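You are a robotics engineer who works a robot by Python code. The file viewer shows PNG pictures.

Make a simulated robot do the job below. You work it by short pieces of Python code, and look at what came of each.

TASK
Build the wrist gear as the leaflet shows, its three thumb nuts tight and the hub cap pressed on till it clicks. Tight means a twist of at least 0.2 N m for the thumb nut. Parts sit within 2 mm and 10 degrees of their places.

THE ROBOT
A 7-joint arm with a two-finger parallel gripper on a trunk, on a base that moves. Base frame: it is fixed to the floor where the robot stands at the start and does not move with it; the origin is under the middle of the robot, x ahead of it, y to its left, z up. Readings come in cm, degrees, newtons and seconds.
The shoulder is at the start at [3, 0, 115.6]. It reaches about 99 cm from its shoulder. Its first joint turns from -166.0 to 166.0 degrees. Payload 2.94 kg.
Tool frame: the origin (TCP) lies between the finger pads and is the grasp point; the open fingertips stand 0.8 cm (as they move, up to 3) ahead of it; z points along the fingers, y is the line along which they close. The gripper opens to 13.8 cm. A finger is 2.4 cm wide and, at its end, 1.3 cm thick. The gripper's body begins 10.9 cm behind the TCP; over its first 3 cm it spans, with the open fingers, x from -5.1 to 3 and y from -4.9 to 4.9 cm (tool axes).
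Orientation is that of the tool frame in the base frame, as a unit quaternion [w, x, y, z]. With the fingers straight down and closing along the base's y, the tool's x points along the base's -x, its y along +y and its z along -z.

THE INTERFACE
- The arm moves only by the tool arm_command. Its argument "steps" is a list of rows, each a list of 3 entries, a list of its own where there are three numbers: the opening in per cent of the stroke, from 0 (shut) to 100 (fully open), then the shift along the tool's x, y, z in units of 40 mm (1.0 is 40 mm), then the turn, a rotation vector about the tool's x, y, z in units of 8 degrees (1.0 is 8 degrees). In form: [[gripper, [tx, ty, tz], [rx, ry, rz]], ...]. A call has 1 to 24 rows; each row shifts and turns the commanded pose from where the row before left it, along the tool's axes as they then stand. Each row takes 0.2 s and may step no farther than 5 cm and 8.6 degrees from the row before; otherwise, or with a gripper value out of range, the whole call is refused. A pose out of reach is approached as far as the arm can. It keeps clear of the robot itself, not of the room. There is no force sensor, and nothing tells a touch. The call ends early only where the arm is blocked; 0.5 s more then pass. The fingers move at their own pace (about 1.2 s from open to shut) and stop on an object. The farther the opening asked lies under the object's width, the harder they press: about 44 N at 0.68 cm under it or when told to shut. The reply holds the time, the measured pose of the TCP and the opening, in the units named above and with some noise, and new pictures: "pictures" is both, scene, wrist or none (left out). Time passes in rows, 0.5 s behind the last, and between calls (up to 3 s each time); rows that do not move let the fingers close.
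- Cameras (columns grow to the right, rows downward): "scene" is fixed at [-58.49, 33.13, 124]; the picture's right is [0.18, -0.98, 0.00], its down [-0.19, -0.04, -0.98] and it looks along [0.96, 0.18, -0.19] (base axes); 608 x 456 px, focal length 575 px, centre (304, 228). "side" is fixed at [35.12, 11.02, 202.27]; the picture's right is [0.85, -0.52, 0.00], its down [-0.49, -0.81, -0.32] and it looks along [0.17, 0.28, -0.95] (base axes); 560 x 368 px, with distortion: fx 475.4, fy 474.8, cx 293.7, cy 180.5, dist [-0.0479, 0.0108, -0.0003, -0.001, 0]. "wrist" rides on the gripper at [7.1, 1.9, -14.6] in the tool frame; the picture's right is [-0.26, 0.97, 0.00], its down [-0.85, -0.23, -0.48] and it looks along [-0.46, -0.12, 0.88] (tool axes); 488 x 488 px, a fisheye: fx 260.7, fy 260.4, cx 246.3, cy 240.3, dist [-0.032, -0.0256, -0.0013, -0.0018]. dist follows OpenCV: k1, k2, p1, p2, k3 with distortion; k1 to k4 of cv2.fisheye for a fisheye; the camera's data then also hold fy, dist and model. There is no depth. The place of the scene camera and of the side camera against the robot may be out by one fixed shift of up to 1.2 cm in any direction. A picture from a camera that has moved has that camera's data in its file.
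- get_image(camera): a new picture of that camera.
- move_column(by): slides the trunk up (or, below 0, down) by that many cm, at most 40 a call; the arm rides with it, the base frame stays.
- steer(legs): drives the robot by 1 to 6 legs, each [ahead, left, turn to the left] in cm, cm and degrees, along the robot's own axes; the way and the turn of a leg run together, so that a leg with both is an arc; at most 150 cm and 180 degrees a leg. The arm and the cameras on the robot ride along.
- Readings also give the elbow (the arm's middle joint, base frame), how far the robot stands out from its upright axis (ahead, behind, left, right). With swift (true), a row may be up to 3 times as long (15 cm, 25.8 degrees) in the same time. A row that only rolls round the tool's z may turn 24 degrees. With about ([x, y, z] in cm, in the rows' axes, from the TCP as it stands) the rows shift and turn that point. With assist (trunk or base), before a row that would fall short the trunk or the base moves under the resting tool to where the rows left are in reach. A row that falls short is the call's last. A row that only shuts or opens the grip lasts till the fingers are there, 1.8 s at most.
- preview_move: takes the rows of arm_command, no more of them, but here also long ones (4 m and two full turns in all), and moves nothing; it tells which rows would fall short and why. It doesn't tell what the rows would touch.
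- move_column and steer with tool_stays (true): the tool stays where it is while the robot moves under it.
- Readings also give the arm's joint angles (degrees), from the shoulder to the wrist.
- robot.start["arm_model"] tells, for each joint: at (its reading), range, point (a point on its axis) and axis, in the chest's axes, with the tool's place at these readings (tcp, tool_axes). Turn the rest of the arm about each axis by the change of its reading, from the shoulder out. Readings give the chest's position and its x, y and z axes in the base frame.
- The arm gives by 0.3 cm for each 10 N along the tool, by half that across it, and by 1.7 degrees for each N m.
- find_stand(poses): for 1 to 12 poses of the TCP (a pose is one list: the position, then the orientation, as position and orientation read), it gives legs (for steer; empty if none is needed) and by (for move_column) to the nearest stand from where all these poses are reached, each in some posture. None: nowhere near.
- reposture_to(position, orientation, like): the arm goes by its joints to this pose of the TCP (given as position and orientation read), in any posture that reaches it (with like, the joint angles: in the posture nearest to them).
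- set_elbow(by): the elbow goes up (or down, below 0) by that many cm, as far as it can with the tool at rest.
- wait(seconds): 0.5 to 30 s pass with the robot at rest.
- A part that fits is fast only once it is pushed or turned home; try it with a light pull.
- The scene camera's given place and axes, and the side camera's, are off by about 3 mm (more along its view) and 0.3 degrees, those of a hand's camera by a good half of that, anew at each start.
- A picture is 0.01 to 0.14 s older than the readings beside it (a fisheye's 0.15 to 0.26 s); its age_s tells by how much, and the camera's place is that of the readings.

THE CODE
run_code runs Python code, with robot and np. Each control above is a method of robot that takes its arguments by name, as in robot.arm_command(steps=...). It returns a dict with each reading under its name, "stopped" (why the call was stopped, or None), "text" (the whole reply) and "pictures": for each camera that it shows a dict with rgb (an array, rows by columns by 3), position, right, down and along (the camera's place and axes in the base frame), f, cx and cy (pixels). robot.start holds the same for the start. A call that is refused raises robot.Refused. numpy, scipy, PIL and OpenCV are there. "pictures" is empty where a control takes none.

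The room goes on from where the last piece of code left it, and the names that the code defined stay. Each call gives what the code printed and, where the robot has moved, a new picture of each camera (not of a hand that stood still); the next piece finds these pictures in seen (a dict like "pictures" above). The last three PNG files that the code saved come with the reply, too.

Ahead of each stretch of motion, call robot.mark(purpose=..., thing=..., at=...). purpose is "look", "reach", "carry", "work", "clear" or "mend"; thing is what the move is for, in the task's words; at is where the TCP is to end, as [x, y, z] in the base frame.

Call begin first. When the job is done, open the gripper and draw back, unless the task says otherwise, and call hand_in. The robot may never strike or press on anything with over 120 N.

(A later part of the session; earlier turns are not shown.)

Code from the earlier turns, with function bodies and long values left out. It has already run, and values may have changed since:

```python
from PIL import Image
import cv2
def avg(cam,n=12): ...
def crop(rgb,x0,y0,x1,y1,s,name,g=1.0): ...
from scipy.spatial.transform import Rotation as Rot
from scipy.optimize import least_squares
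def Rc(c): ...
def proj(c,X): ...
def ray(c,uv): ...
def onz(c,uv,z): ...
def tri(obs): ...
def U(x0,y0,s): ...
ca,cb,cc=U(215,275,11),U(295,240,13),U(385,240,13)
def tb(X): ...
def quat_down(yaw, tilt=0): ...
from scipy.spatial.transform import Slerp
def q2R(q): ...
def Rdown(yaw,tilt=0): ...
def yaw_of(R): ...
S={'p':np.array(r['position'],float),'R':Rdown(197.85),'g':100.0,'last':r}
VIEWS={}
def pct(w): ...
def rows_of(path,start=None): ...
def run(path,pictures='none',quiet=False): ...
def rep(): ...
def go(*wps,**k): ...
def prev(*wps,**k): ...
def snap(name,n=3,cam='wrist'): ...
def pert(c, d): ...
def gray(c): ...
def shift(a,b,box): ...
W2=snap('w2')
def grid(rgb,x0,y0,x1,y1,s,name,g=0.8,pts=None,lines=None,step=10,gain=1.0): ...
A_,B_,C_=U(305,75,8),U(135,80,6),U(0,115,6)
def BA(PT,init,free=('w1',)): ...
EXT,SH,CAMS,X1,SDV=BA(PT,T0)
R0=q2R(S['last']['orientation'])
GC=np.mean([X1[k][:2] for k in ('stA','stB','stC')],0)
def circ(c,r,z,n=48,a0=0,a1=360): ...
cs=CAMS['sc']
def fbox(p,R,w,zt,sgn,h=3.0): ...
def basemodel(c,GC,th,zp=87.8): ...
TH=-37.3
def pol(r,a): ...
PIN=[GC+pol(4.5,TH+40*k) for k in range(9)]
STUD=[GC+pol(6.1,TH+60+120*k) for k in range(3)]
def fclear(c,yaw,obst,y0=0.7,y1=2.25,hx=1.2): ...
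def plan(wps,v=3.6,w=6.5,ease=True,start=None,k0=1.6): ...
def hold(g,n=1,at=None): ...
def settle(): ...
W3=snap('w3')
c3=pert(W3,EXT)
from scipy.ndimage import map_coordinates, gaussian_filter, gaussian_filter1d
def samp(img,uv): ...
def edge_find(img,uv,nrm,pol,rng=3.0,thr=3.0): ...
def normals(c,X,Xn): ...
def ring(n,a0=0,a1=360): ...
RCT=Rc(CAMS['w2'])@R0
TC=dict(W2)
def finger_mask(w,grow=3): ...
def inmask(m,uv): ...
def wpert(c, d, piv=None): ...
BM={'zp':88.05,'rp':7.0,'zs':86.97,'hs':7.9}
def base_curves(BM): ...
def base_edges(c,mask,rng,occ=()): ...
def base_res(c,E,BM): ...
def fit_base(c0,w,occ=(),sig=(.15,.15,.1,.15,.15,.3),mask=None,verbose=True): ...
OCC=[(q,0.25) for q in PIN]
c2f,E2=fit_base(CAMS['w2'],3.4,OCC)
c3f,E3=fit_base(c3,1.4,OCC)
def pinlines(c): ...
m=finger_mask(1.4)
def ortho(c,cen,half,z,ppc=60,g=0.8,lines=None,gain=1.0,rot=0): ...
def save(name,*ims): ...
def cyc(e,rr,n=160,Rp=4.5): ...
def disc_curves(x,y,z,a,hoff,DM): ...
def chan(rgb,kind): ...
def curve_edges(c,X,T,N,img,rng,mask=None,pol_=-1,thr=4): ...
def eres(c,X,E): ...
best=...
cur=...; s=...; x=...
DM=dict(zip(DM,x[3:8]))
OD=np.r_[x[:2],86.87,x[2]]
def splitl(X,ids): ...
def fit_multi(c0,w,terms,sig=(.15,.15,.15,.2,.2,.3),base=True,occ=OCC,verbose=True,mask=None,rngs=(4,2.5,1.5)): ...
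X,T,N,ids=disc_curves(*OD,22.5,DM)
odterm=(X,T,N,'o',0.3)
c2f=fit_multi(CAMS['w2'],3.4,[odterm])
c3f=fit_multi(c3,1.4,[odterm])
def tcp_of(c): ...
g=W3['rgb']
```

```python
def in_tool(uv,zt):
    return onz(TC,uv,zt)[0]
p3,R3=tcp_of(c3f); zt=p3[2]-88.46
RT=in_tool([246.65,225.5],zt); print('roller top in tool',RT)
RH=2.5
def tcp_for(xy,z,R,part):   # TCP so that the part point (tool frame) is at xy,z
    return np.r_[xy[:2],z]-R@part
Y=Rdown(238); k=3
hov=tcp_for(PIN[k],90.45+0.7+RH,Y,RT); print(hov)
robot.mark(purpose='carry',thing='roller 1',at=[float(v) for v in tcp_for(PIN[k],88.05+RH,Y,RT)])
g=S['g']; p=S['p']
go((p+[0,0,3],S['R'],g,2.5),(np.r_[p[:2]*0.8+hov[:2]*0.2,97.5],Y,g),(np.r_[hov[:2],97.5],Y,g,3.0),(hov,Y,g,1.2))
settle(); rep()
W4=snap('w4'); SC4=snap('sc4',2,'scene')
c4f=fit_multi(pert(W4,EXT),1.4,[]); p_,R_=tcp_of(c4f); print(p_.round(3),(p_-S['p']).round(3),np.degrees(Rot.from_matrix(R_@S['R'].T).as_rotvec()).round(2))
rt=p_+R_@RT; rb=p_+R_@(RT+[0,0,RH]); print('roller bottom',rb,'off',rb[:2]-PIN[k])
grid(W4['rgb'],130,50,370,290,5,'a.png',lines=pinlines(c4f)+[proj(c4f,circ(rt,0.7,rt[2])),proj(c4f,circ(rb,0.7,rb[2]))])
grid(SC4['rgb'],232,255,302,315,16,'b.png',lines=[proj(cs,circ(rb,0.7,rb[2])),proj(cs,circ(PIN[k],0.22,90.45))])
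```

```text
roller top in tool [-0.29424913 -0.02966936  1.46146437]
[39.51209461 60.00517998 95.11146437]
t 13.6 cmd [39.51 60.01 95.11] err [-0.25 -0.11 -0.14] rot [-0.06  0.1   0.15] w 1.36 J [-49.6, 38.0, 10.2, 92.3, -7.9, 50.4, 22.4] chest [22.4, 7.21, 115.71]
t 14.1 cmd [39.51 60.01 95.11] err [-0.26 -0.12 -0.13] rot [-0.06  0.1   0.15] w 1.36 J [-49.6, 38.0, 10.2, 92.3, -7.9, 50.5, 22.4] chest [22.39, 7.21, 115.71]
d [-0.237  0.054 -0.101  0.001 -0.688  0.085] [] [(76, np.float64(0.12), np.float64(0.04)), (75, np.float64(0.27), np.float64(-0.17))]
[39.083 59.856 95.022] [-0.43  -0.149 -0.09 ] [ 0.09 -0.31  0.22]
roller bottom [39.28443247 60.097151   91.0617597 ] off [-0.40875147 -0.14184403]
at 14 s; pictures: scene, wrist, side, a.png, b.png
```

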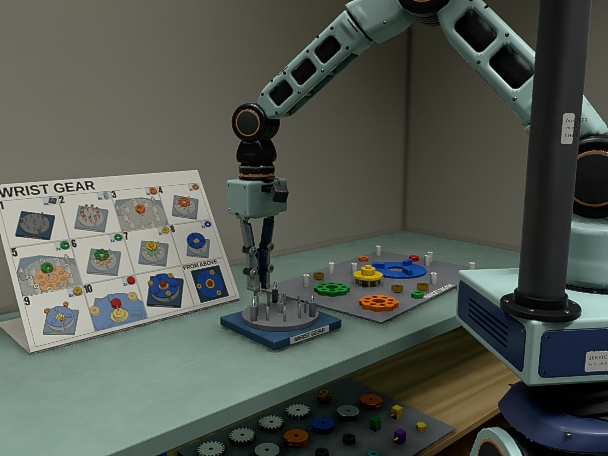

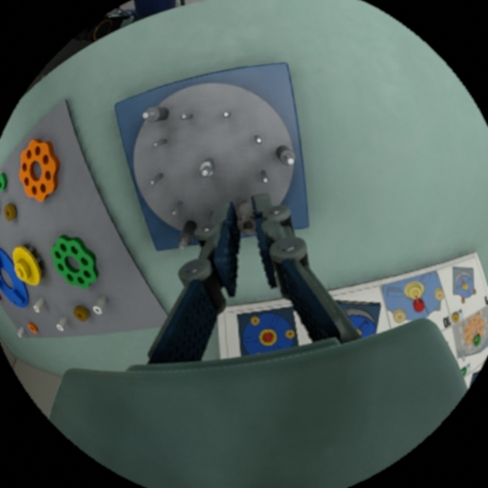

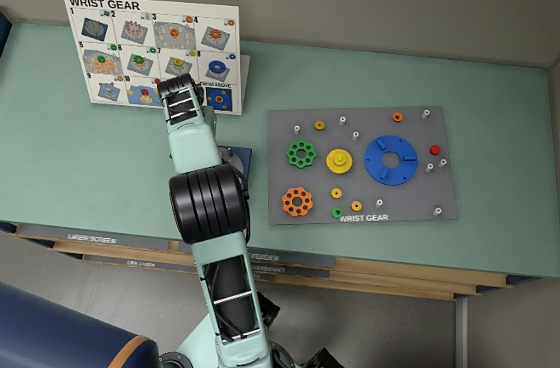

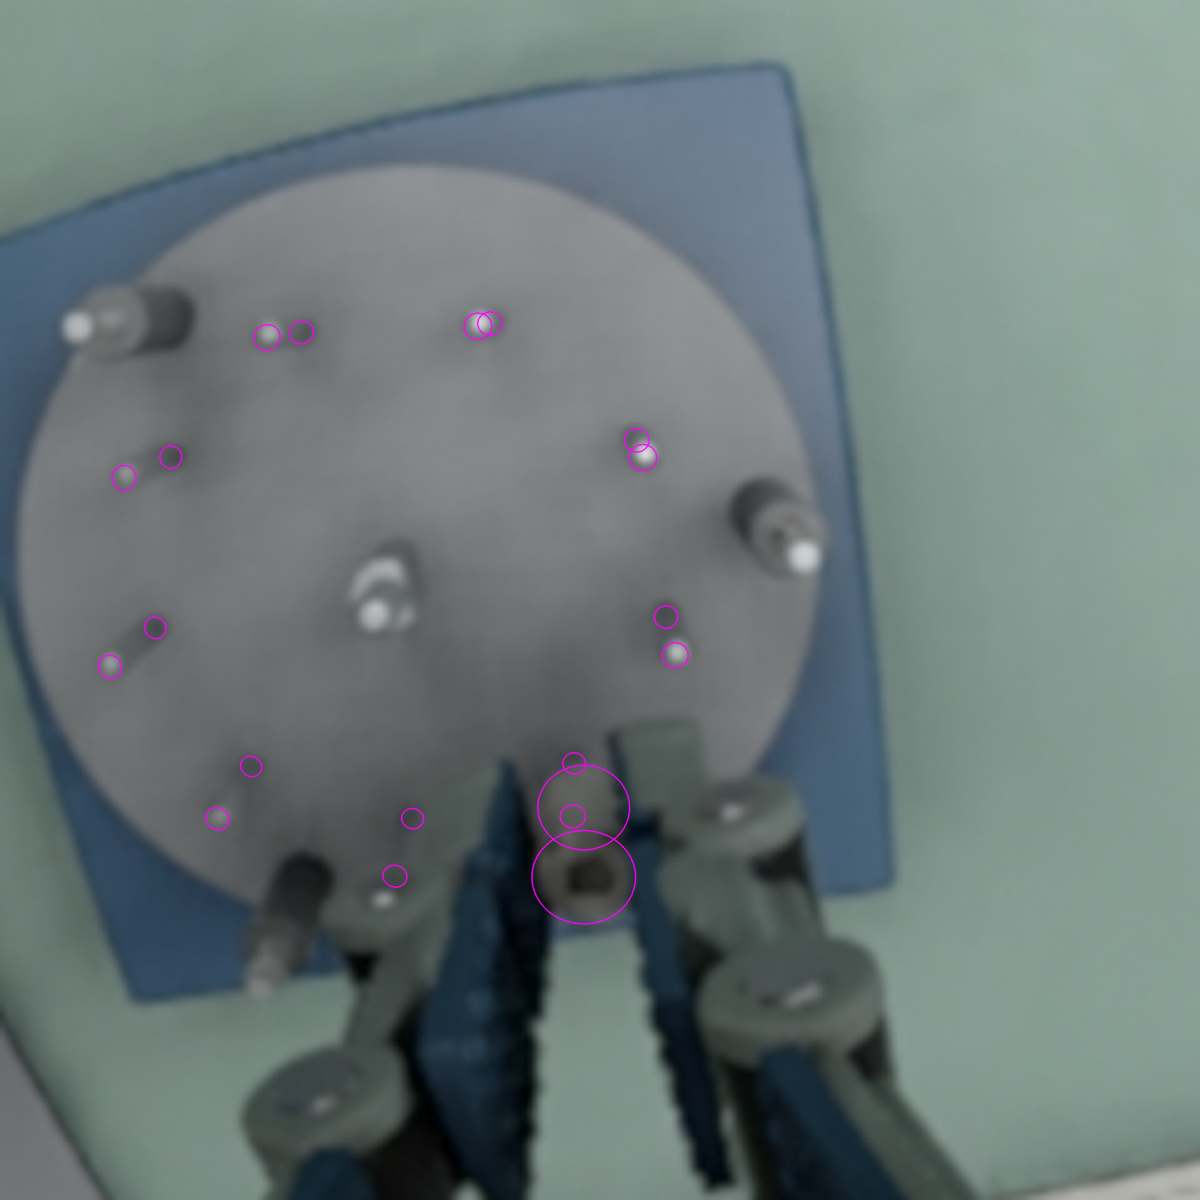

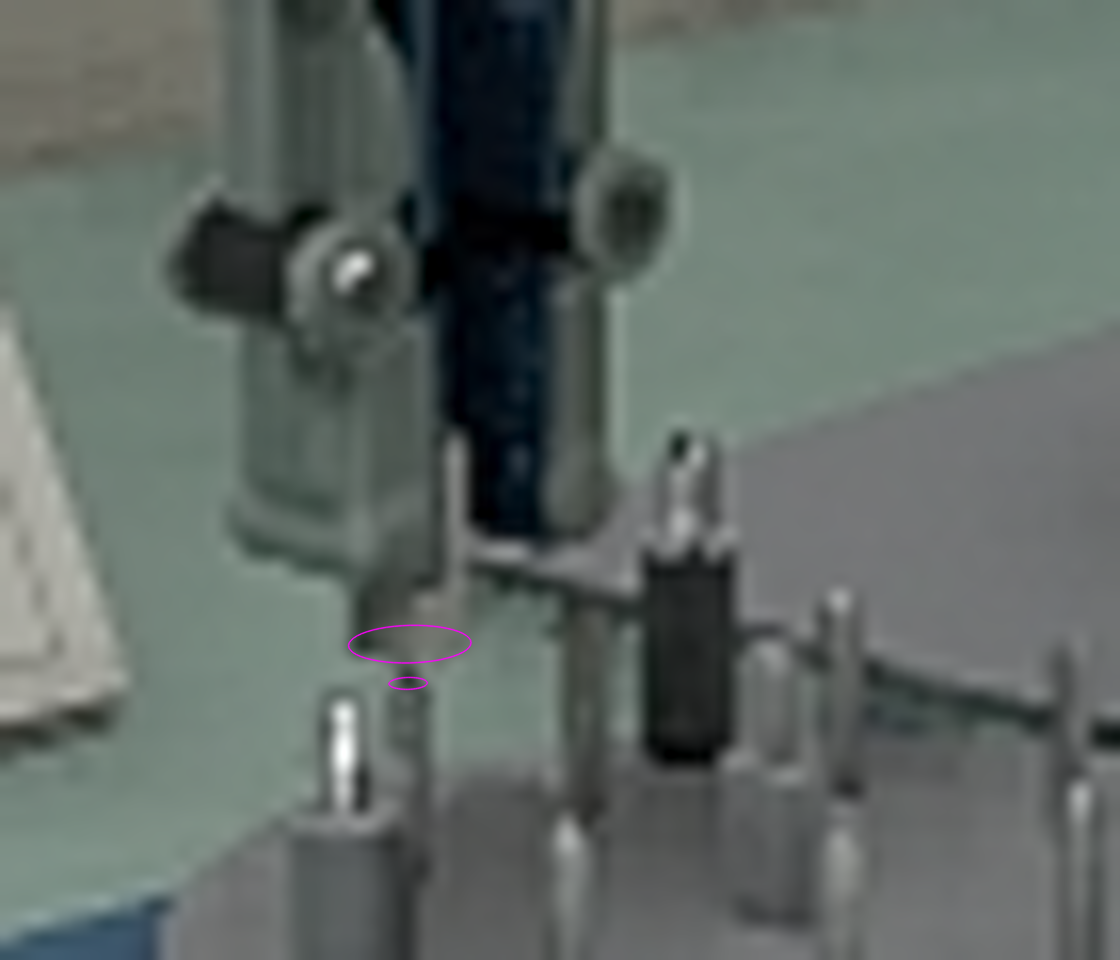

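```python
from scipy.ndimage import gaussian_laplace
def blob(c,uv,sig,sign=1,rad=2.5,img=None):
    g=gray(c) if img is None else img
    x0,y0=int(uv[0])-12,int(uv[1])-12
    if x0<0 or y0<0 or x0+25>g.shape[1] or y0+25>g.shape[0]: return None,0
    Lg=-sign*gaussian_laplace(g[y0:y0+25,x0:x0+25],sig)*sig**2
    s=np.arange(-rad,rad+.01,0.05); xx,yy=np.meshgrid(s,s); P=np.stack([uv[0]+xx-x0,uv[1]+yy-y0],-1)
    V=samp(Lg,P); i,j=np.unravel_index(V.argmax(),V.shape)
    if min(i,j)==0 or max(i,j)==len(s)-1: return None,0
    return np.array([uv[0]+s[j],uv[1]+s[i]]),V[i,j]
BM.update({'rpin':4.5,'zpin':90.45,'rst':6.1,'zst':92.0,'zsh':91.3,'gx':GC[0],'gy':GC[1],'th':TH})
def apply_BM():
    global GC,TH,PIN,STUD
    GC=np.array([BM['gx'],BM['gy']]); TH=BM['th']
    PIN=[GC+pol(BM['rpin'],TH+40*k) for k in range(9)]; STUD=[GC+pol(BM['rst'],TH+60+120*k) for k in range(3)]
def tips3d(BM):
    G=np.array([BM['gx'],BM['gy']]); th=BM['th']
    return np.array([np.r_[G+pol(BM['rpin'],th+40*k),BM['zpin']] for k in range(9)]+[np.r_[G+pol(BM['rst'],th+60+120*k),BM['zst']] for k in range(3)]+[np.r_[G,BM['zsh']]])
def base_curves(BM):
    G=np.array([BM['gx'],BM['gy']]); th=BM['th']
    o,t=ring(120); X=np.r_[G,BM['zp']]+BM['rp']*o
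    Xs=[];Ts=[];Os=[]
    for k in range(4):
        n_=np.r_[pol(1,th+90*k),0]; t_=np.r_[pol(1,th+90*k+90),0]; s=np.linspace(-7.2,7.2,25)
        Xs.append(np.r_[G,BM['zs']]+BM['hs']*n_+s[:,None]*t_); Ts.append(np.tile(t_,(25,1))); Os.append(np.tile(n_,(25,1)))
    return (X,t,o),(np.concatenate(Xs),np.concatenate(Ts),np.concatenate(Os))
def find_tips(c,m,which=range(13),thr=5):
    X=tips3d(BM); uv=proj(c,X); I=[];Q=[]
    for i in which:
        if inmask(m,uv[i:i+1])[0]: continue
        sg=(0.18 if i<9 else 0.22)*260/np.linalg.norm(X[i]-c['position'])/1.41
        q,v=blob(c,uv[i],max(sg,1.3))
        if q is not None and v>thr: I.append(i);Q.append(q)
    return np.array(I,int),np.array(Q).reshape(-1,2)
CAL={'w2':(c2f,3.4),'w3':(c3f,1.4),'w4':(c4f,1.4)}
def calib(CAL,keys=('zp','rp','zs','hs','rpin','zpin','rst','zst','zsh','gx','gy','th'),which=None):
    global EXT,OD
    vs=list(CAL); D={}
    for v in vs:
        c,w=CAL[v]; m=finger_mask(w); D[v]=(base_edges(c,m,2,OCC),find_tips(c,m,(which or {}).get(v,range(13))))
        if v in ('w2','w3','w4'):
            X,T,N,_=disc_curves(*OD,22.5,DM); D[v]+=(curve_edges(c,X,T,N,chan(c['rgb'],'o'),2 if v!='w4' else 3,m),)
    scp={9:ca(661,85),10:ca(421,262),11:ca(1072,222),12:ca(716,225)}
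    def un(x):
        B=dict(BM); B.update(zip(keys,x[10:10+len(keys)])); return B,{v:wpert(pert(VIEWS[v],x[:6]),x[10+len(keys)+6*j:16+len(keys)+6*j]) for j,v in enumerate(vs)}
    def f(x):
        B,C=un(x); res=[(x[:6]-EXT0)/np.array([.14,.14,.15,.12,.1,.11]),[(B['zp']-88.05)/0.03,(B['zst']-B['zp']-3.95)/0.05,(B['zpin']-B['zp']-2.4)/0.05,(B['rst']-6.1)/0.03,(x[8]-86.87)/0.04]]
        for j,v in enumerate(vs):
            res.append(x[10+len(keys)+6*j:16+len(keys)+6*j]/np.array([.07,.07,.07,.1,.1,.1]))
            a,b=base_res(C[v],D[v][0],B); res+=[a/0.4,b/0.8]
            I,Q=D[v][1]
            if len(I): res.append(((proj(C[v],tips3d(B)[I])-Q)/0.25).ravel())
            if len(D[v])>2: res.append(eres(C[v],disc_curves(*x[6:10],22.5,DM)[0],D[v][2])/0.7)
        return np.concatenate(res)
    x0=np.r_[EXT,OD,[BM[k] for k in keys],np.zeros(6*len(vs))]
    s=least_squares(f,x0,loss='soft_l1'); B,C=un(s.x); sd=np.sqrt(np.diag(np.linalg.inv(s.jac.T@s.jac)))
    print({k:(round(float(B[k]),3),round(float(e),3)) for k,e in zip(keys,sd[10:])},'ext',s.x[:6].round(2),'od',s.x[6:10].round(2))
    for j,v in enumerate(vs):
        a,b=base_res(C[v],D[v][0],B); I,Q=D[v][1]
        print(v,s.x[10+len(keys)+6*j:16+len(keys)+6*j].round(2),a.std().round(2),b.std().round(2),len(I),(proj(C[v],tips3d(B)[I])-Q).std().round(2) if len(I) else '')
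    BM.update(B); apply_BM(); EXT=s.x[:6]; OD=s.x[6:10]
    return C
EXT0=EXT.copy()
C=calib(CAL); CAL={v:(C[v],CAL[v][1]) for v in CAL}; C=calib(CAL)
W4=snap('w4',6)
save('a.png',grid(W3['rgb'],228,190,268,240,16,None,g=1.0,gain=2.2),grid(W4['rgb'],228,190,268,240,16,None,g=1.0,gain=2.6))
```

```text
{'zp': (88.059, 0.027), 'rp': (6.977, 0.014), 'zs': (86.858, 0.042), 'hs': (7.991, 0.019), 'rpin': (4.477, 0.011), 'zpin': (90.536, 0.03), 'rst': (6.07, 0.017), 'zst': (92.131, 0.033), 'zsh': (91.294, 0.045), 'gx': (39.119, 0.159), 'gy': (55.654, 0.152), 'th': (-37.355, 0.146)} ext [ 0.05  0.01  0.04 -0.03  0.    0.09] od [52.9  38.65 86.86 -1.38]
w2 [-0.01  0.    0.02 -0.04 -0.03  0.03] 0.24 0.41 13 0.22
w3 [-0.06  0.02 -0.12 -0.14 -0.03  0.02] 0.26 0.53 8 0.25
w4 [ 0.1  -0.02  0.03  0.04  0.08 -0.03] 0.16 0.25 10 0.29
{'zp': (88.06, 0.028), 'rp': (6.974, 0.014), 'zs': (86.843, 0.043), 'hs': (7.993, 0.019), 'rpin': (4.474, 0.011), 'zpin': (90.536, 0.03), 'rst': (6.068, 0.017), 'zst': (92.16, 0.036), 'zsh': (91.297, 0.043), 'gx': (39.118, 0.159), 'gy': (55.643, 0.152), 'th': (-37.34, 0.146)} ext [ 0.05  0.01  0.04 -0.01  0.    0.09] od [52.89 38.64 86.86 -1.37]
w2 [-0.02  0.    0.02 -0.04 -0.04  0.03] 0.25 0.35 13 0.22
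w3 [-0.05  0.02 -0.12 -0.17 -0.02  0.02] 0.27 0.38 9 0.32
w4 [ 0.11 -0.03  0.03  0.04  0.09 -0.04] 0.16 0.24 10 0.28
at 14 s; pictures: a.png
```

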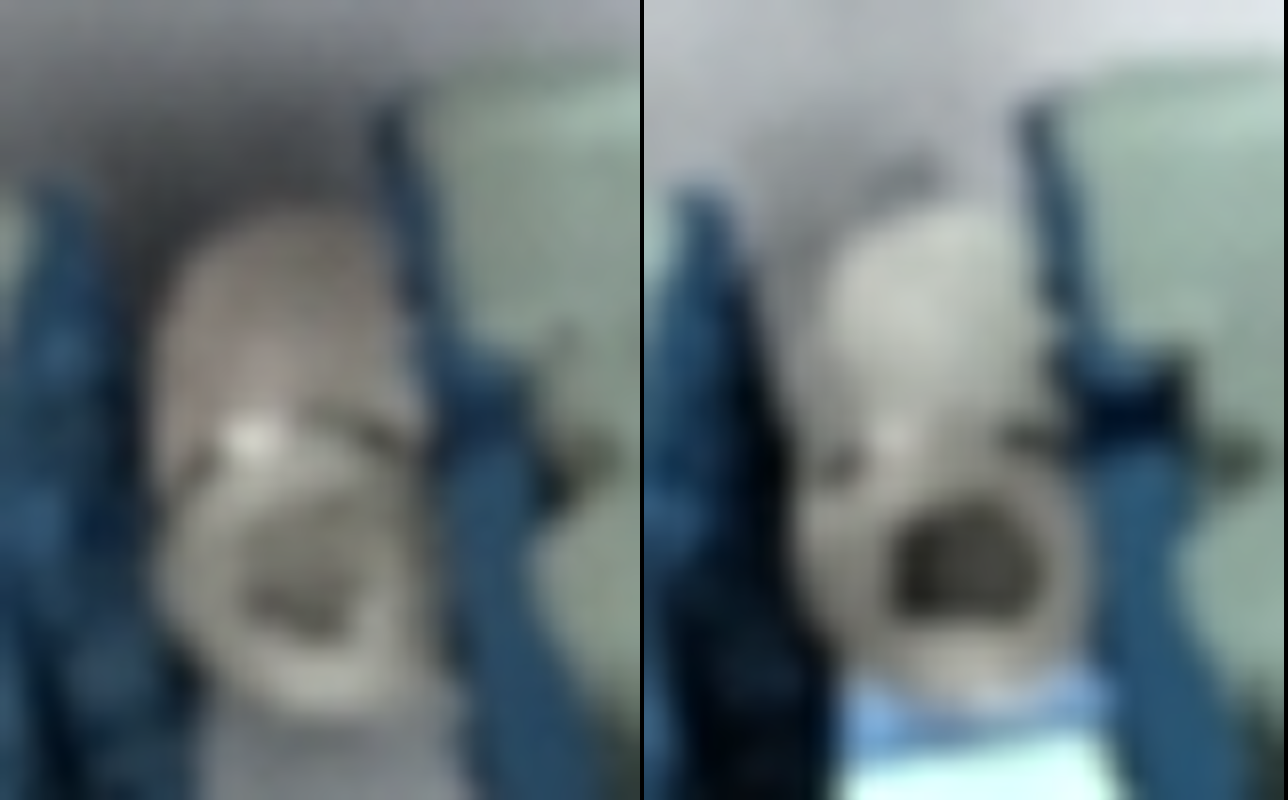

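```python
def update_TC():
    global RCT
    Ps=[];Rs=[]
    for v,d in VIEWS.items():
        if v.startswith('w') and v!='w1' and not d.get('stale'):
            c=pert(d,EXT); R_=q2R(d['read']['orientation']); Ps.append(R_.T@(c['position']-np.array(d['read']['position']))); Rs.append(Rc(c)@R_)
    Ps=np.array(Ps); rr=Rot.from_matrix(np.array(Rs)); RCT=rr.mean().as_matrix()
    TC['position']=Ps.mean(0); TC['right'],TC['down'],TC['along']=RCT
    print('cam in tool',Ps.mean(0).round(3),Ps.std(0).round(3),np.degrees((rr*rr.mean().inv()).as_rotvec()).std(0).round(3))
update_TC()
def fit_cam(c0,w,tips=range(13),terms=(),sig=(.1,.1,.08,.1,.1,.15),occ=None,mask=None,verbose=True,plate=True):
    m=finger_mask(w) if mask is None else mask; d=np.zeros(6); occ=OCC if occ is None else occ
    for it,rng in enumerate((4,2,1.5)):
        c=wpert(c0,d); E=base_edges(c,m,rng,occ)
        if not plate: E[0]=(np.zeros(0,int),np.zeros((0,2)),np.zeros((0,2)))
        I,Q=find_tips(c,m,tips) if it else (np.zeros(0,int),np.zeros((0,2)))
        Es=[curve_edges(c,X,T,N,chan(c0['rgb'],k),rng,m) for X,T,N,k,sg in terms]; TP=tips3d(BM)
        def f(x):
            c=wpert(c0,x); a,b=base_res(c,E,BM)
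            return np.concatenate([x/np.array(sig),a/0.4,b/0.8,((proj(c,TP[I])-Q)/0.3).ravel() if len(I) else []]+[eres(c,t[0],e)/t[4] for t,e in zip(terms,Es)])
        s=least_squares(f,d,loss='soft_l1'); d=s.x
    c=wpert(c0,d); a,b=base_res(c,E,BM)
    if verbose: print(' fit d',d.round(2),'rim',len(a),a.std().round(2) if len(a) else '','sq',len(b),b.std().round(2) if len(b) else '','tips',len(I),(proj(c,TP[I])-Q).std().round(2) if len(I) else '')
    return c
def report(c):
    p_,R_=tcp_of(c); print(' true tcp',p_.round(3),'-cmd',(p_-c['cmd'][0]).round(3),'rot',np.degrees(Rot.from_matrix(R_@c['cmd'][1].T).as_rotvec()).round(2)); return p_,R_
for v in C: report(C[v])
c4f=fit_cam(pert(W4,EXT),1.4); p_,R_=report(c4f)
zt=tcp_of(C['w3'])[0][2]-88.46
for uv in ([246.65,225.5],[247.4,225.4]): print(in_tool(uv,zt))
for uv in (B_(491,748),B_(789,678),B_(556,915)): print(in_tool(uv,2.7).round(3))
RT=in_tool([247.2,225.4],zt); rb=p_+R_@(RT+[0,0,RH]); print(RT,'bottom',rb,'off',rb[:2]-PIN[3])
```

```text
cam in tool [  6.996   1.879 -14.463] [0.054 0.069 0.082] [0.129 0.096 0.051]
 true tcp [52.571 47.141 97.225] -cmd [-0.029  0.141  0.225] rot [-0.18  0.04  0.01]
 true tcp [52.644 47.253 89.861] -cmd [-0.226 -0.227 -0.139] rot [-0.24  0.22 -0.04]
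 true tcp [39.237 59.81  95.014] -cmd [-0.275 -0.195 -0.097] rot [-0.06  0.39  0.08]
 fit d [ 0.12 -0.05  0.03  0.1   0.11  0.01] rim 76 0.14 sq 75 0.25 tips 10 0.28
 true tcp [39.235 59.805 95.018] -cmd [-0.277 -0.2   -0.093] rot [0.   0.41 0.13]
[-0.20883582 -0.04920973  1.40066656]
[-2.14962644e-01  1.35948699e-03  1.40066656e+00]
[ 1.331 -1.803  2.7  ]
[1.245 1.772 2.7  ]
[-0.978 -1.709  2.7  ]
[-0.21141542 -0.01160403  1.40066656] bottom [39.32842258 59.97835255 91.11668223] off [-0.36116426 -0.10282041]
at 14 s; pictures: none, as the robot has not moved
```

```python
off=rb[:2]-PIN[3]
go((S['p']+np.r_[-off,-0.2],S['R'],S['g']),quiet=True); settle(); rep()
W5=snap('w5',4); SC5=snap('sc5',2,'scene')
c5f=fit_cam(pert(W5,EXT),1.4); p_,R_=report(c5f)
rb=p_+R_@(RT+[0,0,RH]); rt=p_+R_@RT; print('bottom',rb,'off',rb[:2]-PIN[3])
dsc=np.r_[GC,0]-np.r_[39.12,55.777,0]
save('a.png',grid(W5['rgb'],228,190,268,240,16,None,g=1.0,gain=2.4,lines=[proj(c5f,circ(rt,0.7,rt[2])),proj(c5f,circ(rb,0.7,rb[2])),proj(c5f,circ(PIN[3],0.22,88.06))]),
 grid(SC5['rgb'],242,275,282,315,20,None,lines=[proj(cs,circ(rb,0.7,rb[2])-dsc),proj(cs,circ(PIN[3],0.22,90.5)-dsc)]))
```

```text
t 15.5 cmd [39.87 60.11 94.91] err [-0.22 -0.21  0.02] rot [-0.06  0.1   0.15] w 1.36 J [-49.2, 38.4, 10.2, 91.9, -7.9, 50.5, 22.0] chest [22.39, 7.21, 115.71]
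 fit d [ 0.25  0.04 -0.04  0.06  0.14  0.  ] rim 78 0.12 sq 77 0.24 tips 10 0.22
 true tcp [39.637 59.881 94.832] -cmd [-0.236 -0.227 -0.079] rot [0.11 0.4  0.09]
bottom [39.7317649  60.06199782 90.9311678 ] off [ 0.04217806 -0.01917513]
at 16 s; pictures: scene, wrist, side, a.png
```

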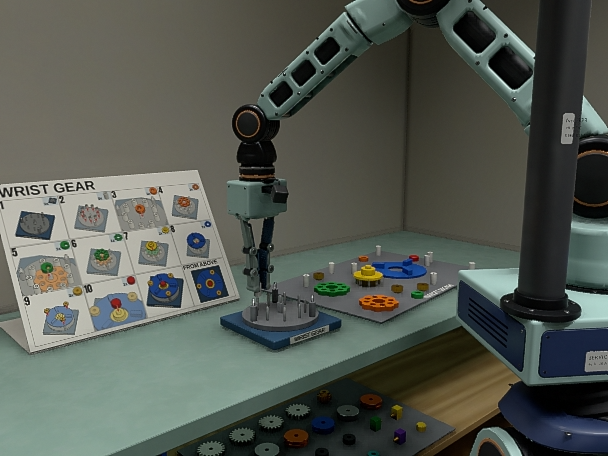

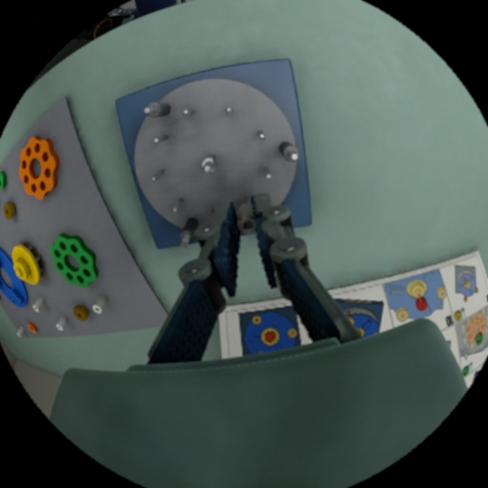

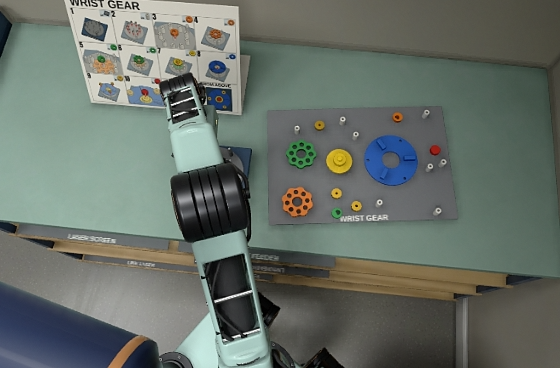

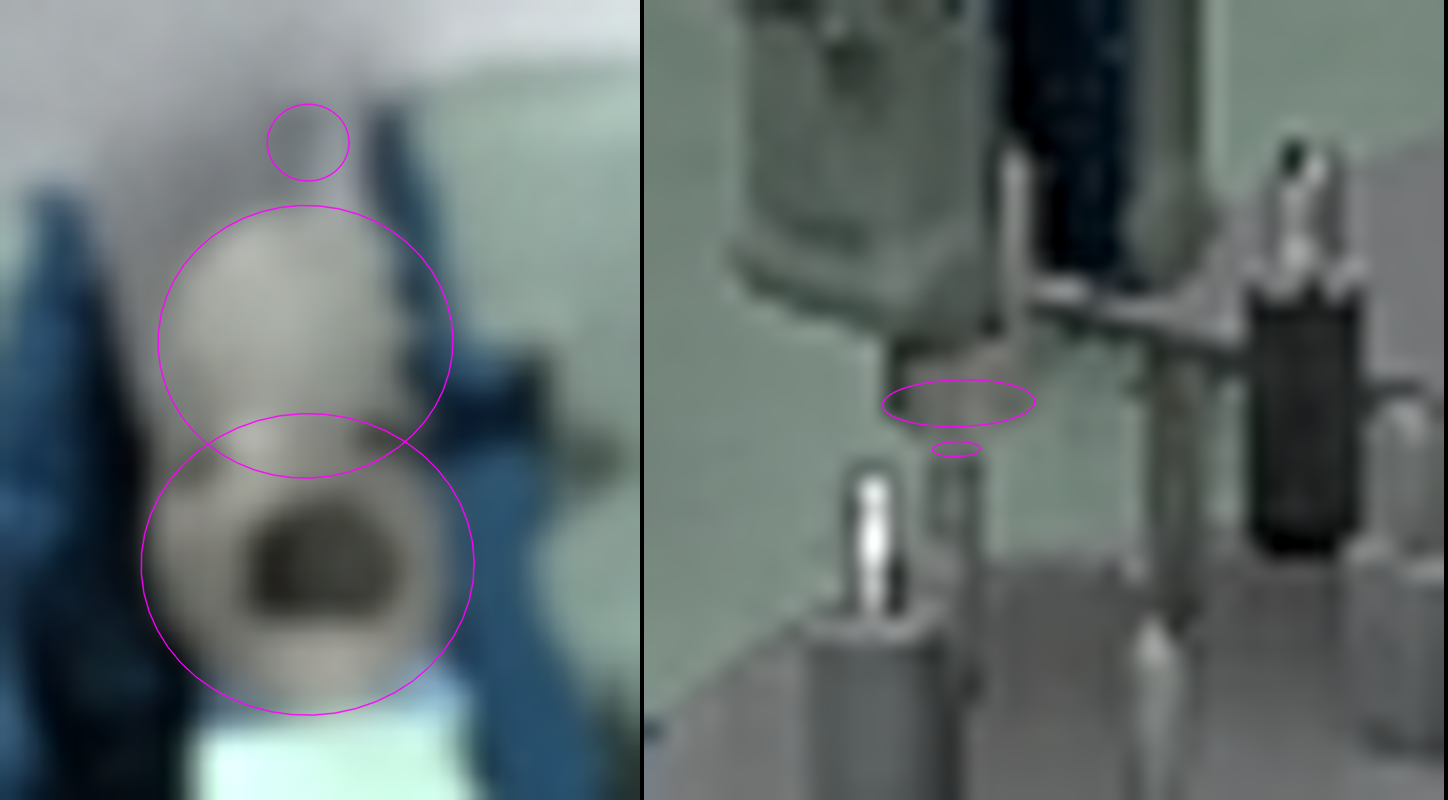

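```python
go((S['p']+[-0.02,0.01,-1.0],S['R'],S['g'],0.4),(S['p']+[-0.02,0.01,-2.83],S['R'],S['g'],0.7),quiet=True); settle(); rep()
W6=snap('w6',3); SC6=snap('sc6',2,'scene')
c6f=fit_cam(pert(W6,EXT),1.4); p_,R_=report(c6f)
rb=p_+R_@(RT+[0,0,RH]); rt=p_+R_@RT; print('bottom',rb,'off',rb[:2]-PIN[3])
save('a.png',grid(W6['rgb'],228,190,268,240,16,None,g=1.0,gain=2.4,lines=[proj(c6f,circ(rt,0.7,rt[2])),proj(c6f,circ(rb,0.7,rb[2])),proj(c6f,circ(PIN[3],0.22,90.5))]),
 grid(SC6['rgb'],242,280,282,320,20,None,lines=[proj(cs,circ(rb,0.7,rb[2])-dsc)]))
```

```text
t 17.7 cmd [39.85 60.12 92.08] err [-0.17 -0.08 -0.12] rot [-0.01  0.26  0.15] w 1.33 J [-49.4, 41.2, 9.8, 92.1, -8.3, 47.5, 22.1] chest [22.36, 7.16, 115.71]
 fit d [ 0.15 -0.04  0.01  0.07  0.18 -0.05] rim 79 0.13 sq 76 0.26 tips 10 0.27
 true tcp [39.671 59.945 92.075] -cmd [-0.182 -0.173 -0.007] rot [0.02 0.61 0.17]
bottom [39.750809   60.12031192 88.17302662] off [0.06122216 0.03913897]
at 18 s; pictures: scene, wrist, side, a.png
```

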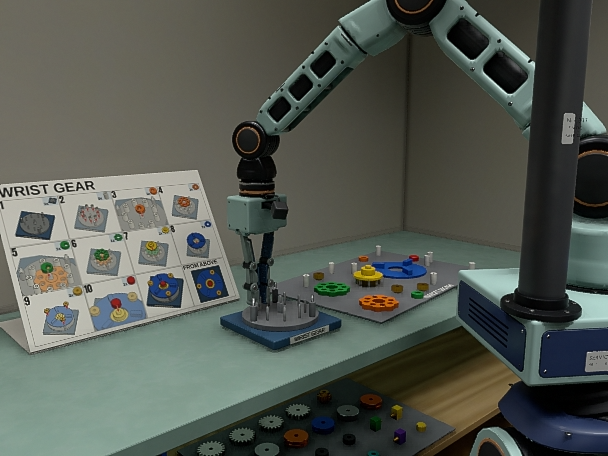

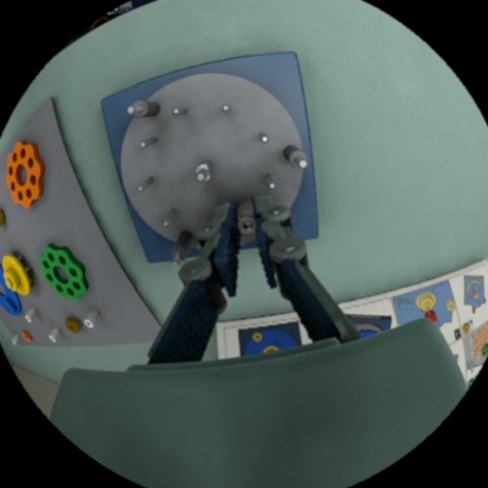

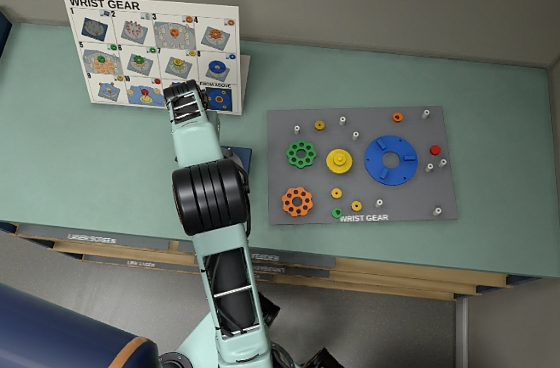

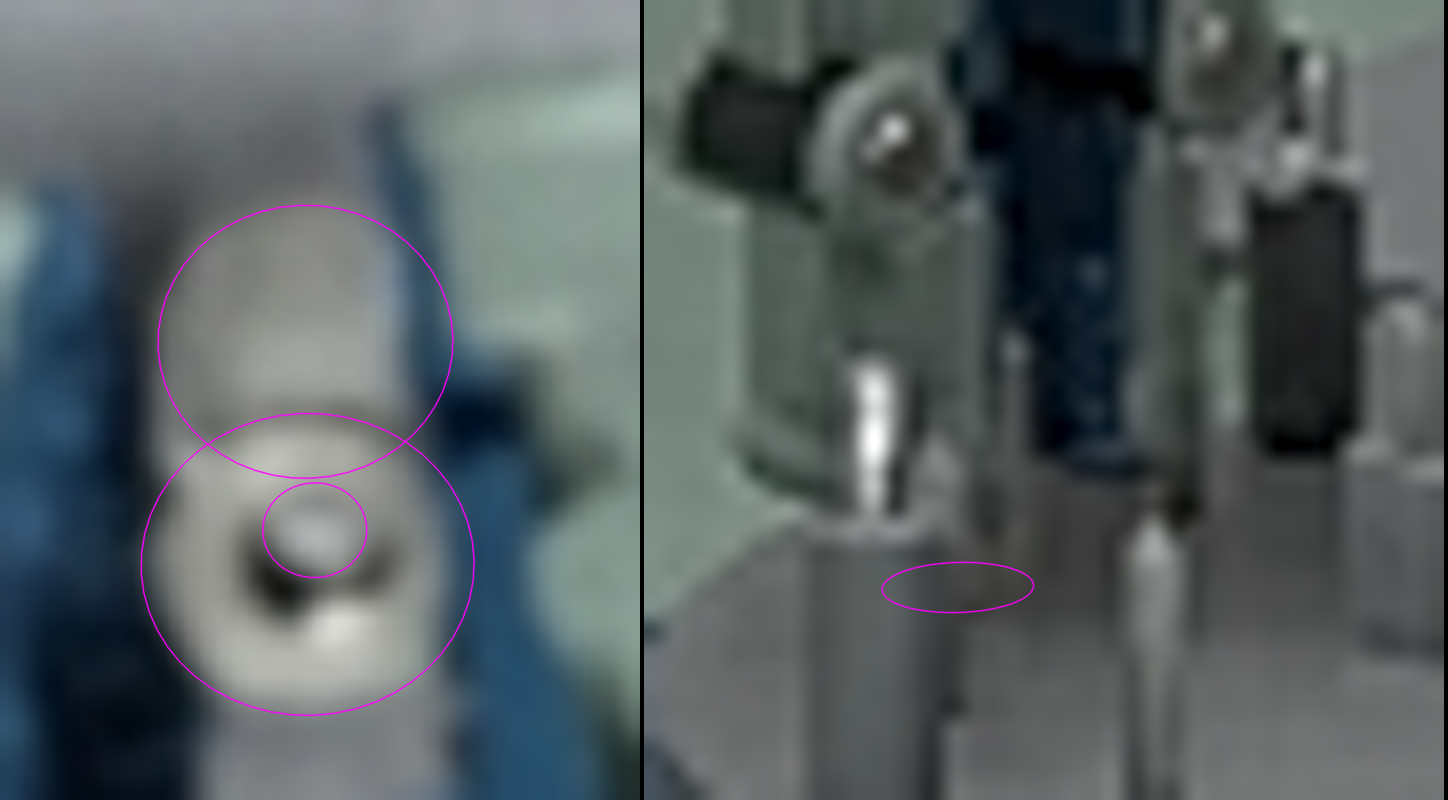

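```python
def roller_in_hand(c,zt,Rt=np.eye(3),x0=0.0,y=0.012):
    """top centre in the tool frame, from the two ends of the outline; Rt: axis z of the roller in tool frame = Rt[:,2]"""
    ax=Rt[:,2]; img=chan(c['rgb'],'r'); x=x0; tc=TC
    def ends(x):
        top=np.array([0,y,0])+Rt@np.array([x,0,0])+zt
        o1,t1=ring(9,165,225); o2,t2=ring(9,-25,35)
        return [(top+0.68*o1@Rt.T,t1@Rt.T,o1@Rt.T),(top+2.45*ax+0.68*o2@Rt.T,t2@Rt.T,o2@Rt.T)],top
    # coarse search
    best=[]
    for xx in np.arange(-0.6,0.61,0.02):
        sc_=0
        for X,T,N in ends(xx)[0]:
            uv,n=normals(tc,X,(T,N)); sc_+=(samp(img,uv-1.2*n)-samp(img,uv+1.2*n)).mean()
        best.append((sc_,xx))
    x=max(best)[1]; out=[]
    for j in range(2):
        X,T,N=ends(x)[0][j]; E=curve_edges(tc,X,T,N,img,2.0,thr=1.0)
        if len(E[0])>=4: out.append(least_squares(lambda v:eres(tc,ends(v[0])[0][j][0],E)/0.3,[x],loss='soft_l1').x[0])
    print(' in hand x: coarse %.2f'%x,np.round(out,3),'score %.1f'%max(best)[0])
    return ends(np.mean(out) if len(out)==2 else x)[1]
print(roller_in_hand(W3,np.array([0,0,1.40])))
S['p']=S['p']+np.array([-0.22,-0.2,-0.09])
XP={k:X1[k]+[0,-0.08,0] for k in X1}
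def release(thing,w=2.0,up=4.2):
    robot.mark(purpose='clear',thing=thing,at=[float(v) for v in S['p']+[0,0,up]])
    path=hold(pct(w)); st={'p':S['p'],'R':S['R'],'g':pct(w)}
    run(path+plan([(S['p']+[0,0,up],S['R'],pct(w),1.8)],start=st),quiet=True)
def slerpR(A,B,f): return Slerp([0,1],Rot.from_matrix([A,B]))(f).as_matrix()
def turn_wps(p0,R0,p1,R1,g,v=4.0):
    return [(p1,R1,g,v)]
NV=[7]
def nv(): NV[0]+=1; return 'w%d'%NV[0]
def pick_roller(key,name,yaw,tilt=0,wopen=3.0):
    Y=Rdown(yaw,tilt); top=XP[key]; V=Rdown(yaw)
    Rt=Y.T@V                     # roller frame (z down) in the tool frame
    grip=np.array([0,0,2.15])    # tool point that lies 0.7 under the roller's top
    tcp=top+[0,0,-0.7]-Y@grip
    robot.mark(purpose='reach',thing=name,at=[float(v) for v in tcp])
    path=plan([(np.r_[S['p'][:2]*0.3+tcp[:2]*0.7,max(S['p'][2],95.5)],slerpR(S['R'],Y,0.75),pct(wopen),4.2),(tcp+[0,0,3.8],Y,pct(wopen),3.5),(tcp,Y,pct(wopen),1.5)])
    run(path,quiet=True); run(hold(pct(1.05)))
    c=snap(nv(),4); ca_=pert(c,EXT); p_,R_=tcp_of(ca_)
    z=(p_[2]+S['p'][2]+S['last']['position'][2])/3; print(' cam tcp',p_.round(2),'z used',round(z,2))
    zt=Y.T@(top-np.r_[S['p'][:2],z])
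    RT=roller_in_hand(c,zt,Rt); print(' RT',RT.round(3))
    H.update(RT=RT,Rt=Rt,tilt=tilt,name=name,pick=c); return c
H={}
def roller_img(c,gain=2.2):
    o,_=ring(40); o=np.r_[o,o[:1]]@H['Rt'].T; L=[proj(TC,H['RT']+0.7*o),proj(TC,H['RT']+RH*H['Rt'][:,2]+0.7*o)]
    u=L[0].mean(0).astype(int)
    return grid(c['rgb'],u[0]-18,u[1]-34,u[0]+18,u[1]+16,12,None,g=1.0,gain=gain,lines=L)
def hover_roller(k,yaw):
    Y=Rdown(yaw,H['tilt']); RT=H['RT']; H['k']=k
    hov=tcp_for(PIN[k],90.55+0.55+RH,Y,RT); g=S['g']; p=S['p']; zc=hov[2]+2.2
    robot.mark(purpose='carry',thing=H['name'],at=[float(v) for v in tcp_for(PIN[k],88.06+RH,Y,RT)])
    go((p+[0,0,3.2],S['R'],g,2.5),(np.r_[p[:2]*0.8+hov[:2]*0.2,zc],slerpR(S['R'],Y,0.25),g,4.2),(np.r_[hov[:2],zc],Y,g,4.0),(hov,Y,g,1.0),quiet=True)
    settle(); rep(); return look_roller()
PLACED=[3]
def look_roller():
    k=H['k']; c=snap(nv(),4)
    cf=fit_cam(pert(c,EXT),1.4,tips=[i for i in range(13) if i not in PLACED and i!=k],occ=[(PIN[i],0.7 if i in PLACED else 0.25) for i in range(9)])
    p_,R_=report(cf); rb=p_+R_@(H['RT']+RH*H['Rt'][:,2]); H['rb']=rb; H['cf']=cf; print(' bottom',rb.round(3),'off',(rb[:2]-PIN[k]).round(3)); return cf
release('roller 1')
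c=pick_roller('R1','roller 2',244)
cf=hover_roller(6,230)
sc_=snap('sctmp',2,'scene'); u=proj(cs,H['rb']-dsc)[0]
save('a.png',roller_img(c),roller_img(cf),grid(sc_['rgb'],u[0]-20,u[1]-25,u[0]+20,u[1]+15,15,None,lines=[proj(cs,circ(H['rb'],0.7,H['rb'][2])-dsc),proj(cs,circ(PIN[6],0.22,90.5)-dsc)]))
```

```text
in hand x: coarse -0.22 [-0.226 -0.205] score 36.9
[-0.21565905  0.012       1.4       ]
t 23.0 cmd [63.08 55.34 89.91] err [ 0.    0.18 -0.22] rot [-0.06  0.1   0.01] w 1.32 J [-27.9, 52.5, 9.5, 74.1, -9.3, 54.2, -6.9] chest [22.39, 7.21, 115.71]
 cam tcp [62.97 55.41 89.97] z used 89.86
 in hand x: coarse -0.14 [] score 3.7
 RT [-0.14   0.012  1.394]
t 26.6 cmd [34.91 53.8  94.99] err [-0.1   0.2   0.02] rot [ 0.16  0.2  -0.2 ] w 1.32 J [-52.2, 29.4, 9.9, 107.8, -6.8, 43.3, 33.7] chest [22.39, 7.21, 115.71]
 fit d [ 0.07  0.   -0.06  0.06  0.   -0.04] rim 52 0.28 sq 30 0.3 tips 0 
 true tcp [34.872 53.931 95.008] -cmd [-0.036  0.127  0.014] rot [ 0.11  0.15 -0.08]
 bottom [34.943 54.054 91.114] off [-0.046  0.134]
at 27 s; pictures: scene, wrist, side, a.png
```

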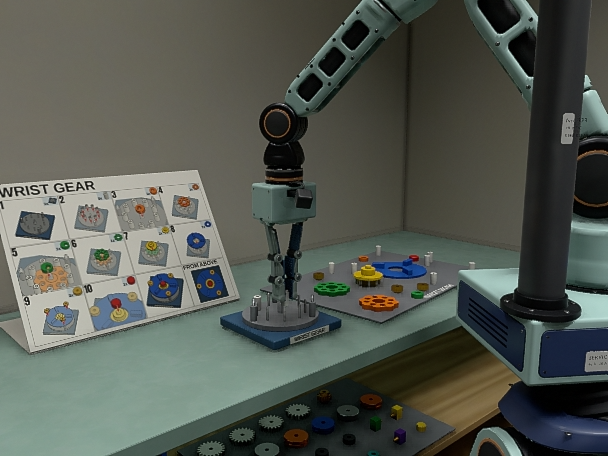

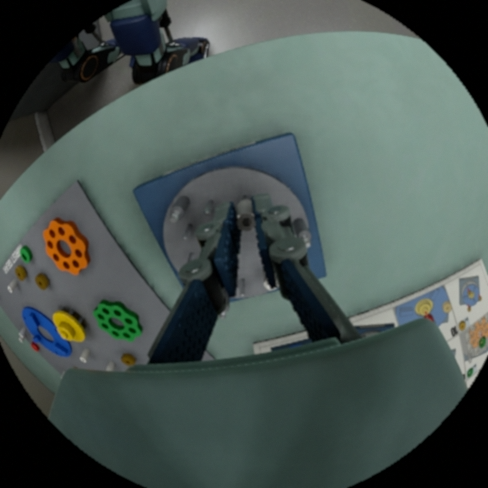

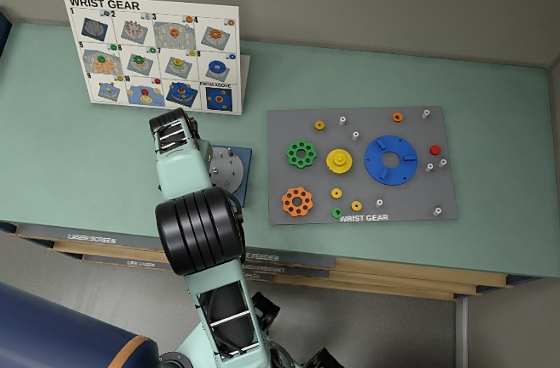

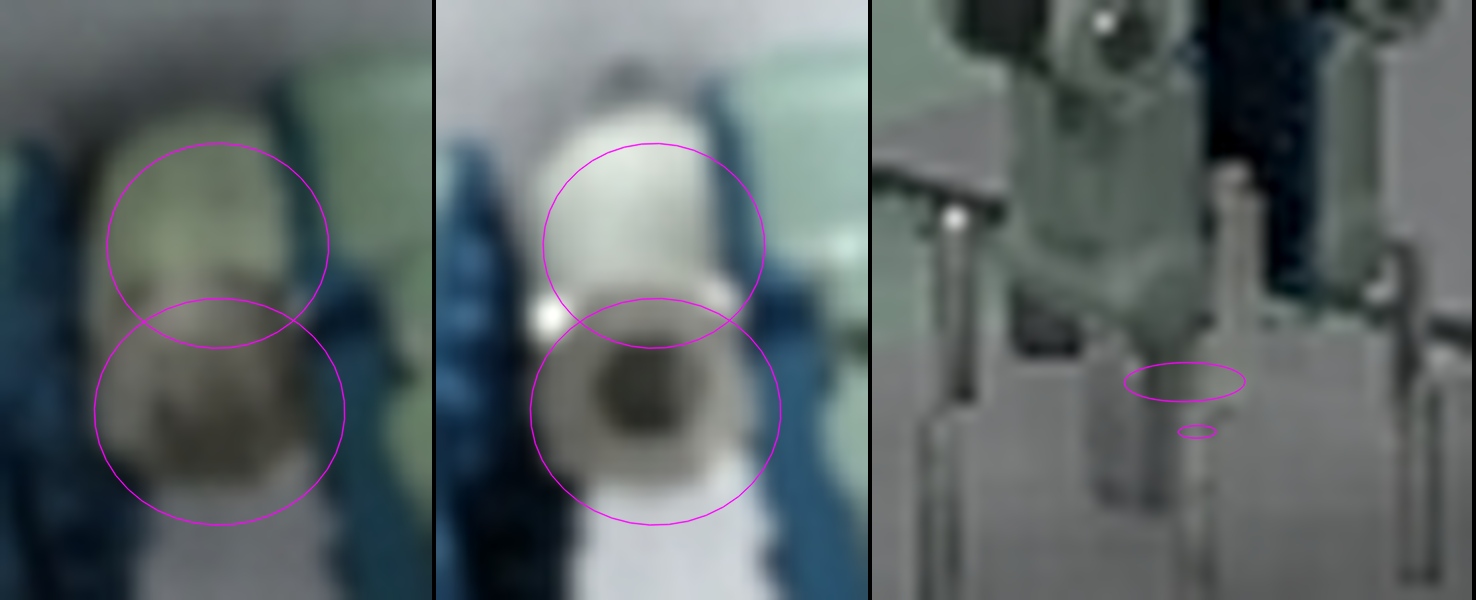

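```python
def roller_in_hand(cs_,zt,Rt=np.eye(3),y=0.012,verbose=True):
    ax=Rt[:,2]; zt=zt-Rt[:,0]*(zt@Rt[:,0]) if abs(ax[2])>0.9999 else zt
    def ends(x):
        top=np.array([0,y,0])+Rt[:,0]*x+zt*[1,0,1]
        o1,t1=ring(9,170,222); o2,t2=ring(9,-25,30)
        return [(top+0.68*o1@Rt.T,t1@Rt.T,o1@Rt.T),(top+2.45*ax+0.68*o2@Rt.T,t2@Rt.T,o2@Rt.T)],top
    xs=np.arange(-0.7,0.701,0.01); Sc=np.zeros((len(cs_),2,len(xs)))
    for j in range(2):
        UV=[normals(TC,ends(x)[0][j][0],ends(x)[0][j][1:]) for x in xs]; uv=np.array([u[0] for u in UV]); n=np.array([u[1] for u in UV])
        for i,c in enumerate(cs_):
            G=np.stack([samp(c['rgb'][...,ch],uv-0.9*n)-samp(c['rgb'][...,ch],uv+0.9*n) for ch in range(3)],-1)
            Sc[i,j]=np.linalg.norm(G.mean(1),axis=-1)
    x0=xs[np.sqrt(Sc+1).sum((0,1)).argmax()]; near=np.abs(xs-x0)<0.121
    est=np.array([[xs[near][Sc[i,j][near].argmax()] for j in range(2)] for i in range(len(cs_))]); wt=Sc[:,:,near].max(2)**2*(np.abs(est-x0)<0.11)+1e-6
    x=((est*wt).sum(0)/wt.sum(0)).mean()
    if verbose: print(' in hand x %.3f'%x,'coarse %.2f'%x0,est.round(2).tolist(),np.sqrt(wt).round(0).tolist())
    return ends(x)[1]
print(roller_in_hand([W3,W4],np.array([0,0,1.40])))
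H['RT']=roller_in_hand([H['pick'],H['cf']],np.array([0,0,H['RT'][2]])); print(H['RT'])
p_,R_=tcp_of(H['cf']); H['rb']=p_+R_@(H['RT']+[0,0,RH]); print(H['rb'],H['rb'][:2]-PIN[6])
save('a.png',roller_img(c),roller_img(cf),grid(cf['rgb'],130,120,340,320,4,None,lines=pinlines(cf)))
```

```text
in hand x -0.212 coarse -0.22 [[-0.22, -0.21], [-0.25, -0.19]] [[28.0, 22.0], [14.0, 26.0]]
[-0.21212271  0.012       1.4       ]
 in hand x 0.084 coarse 0.08 [[0.07, 0.08], [0.06, 0.11]] [[23.0, 19.0], [38.0, 45.0]]
[0.08408884 0.012      1.39393754]
[34.79860359 53.88250165 91.11450184] [-0.19039681 -0.03718359]
at 27 s; pictures: a.png
```

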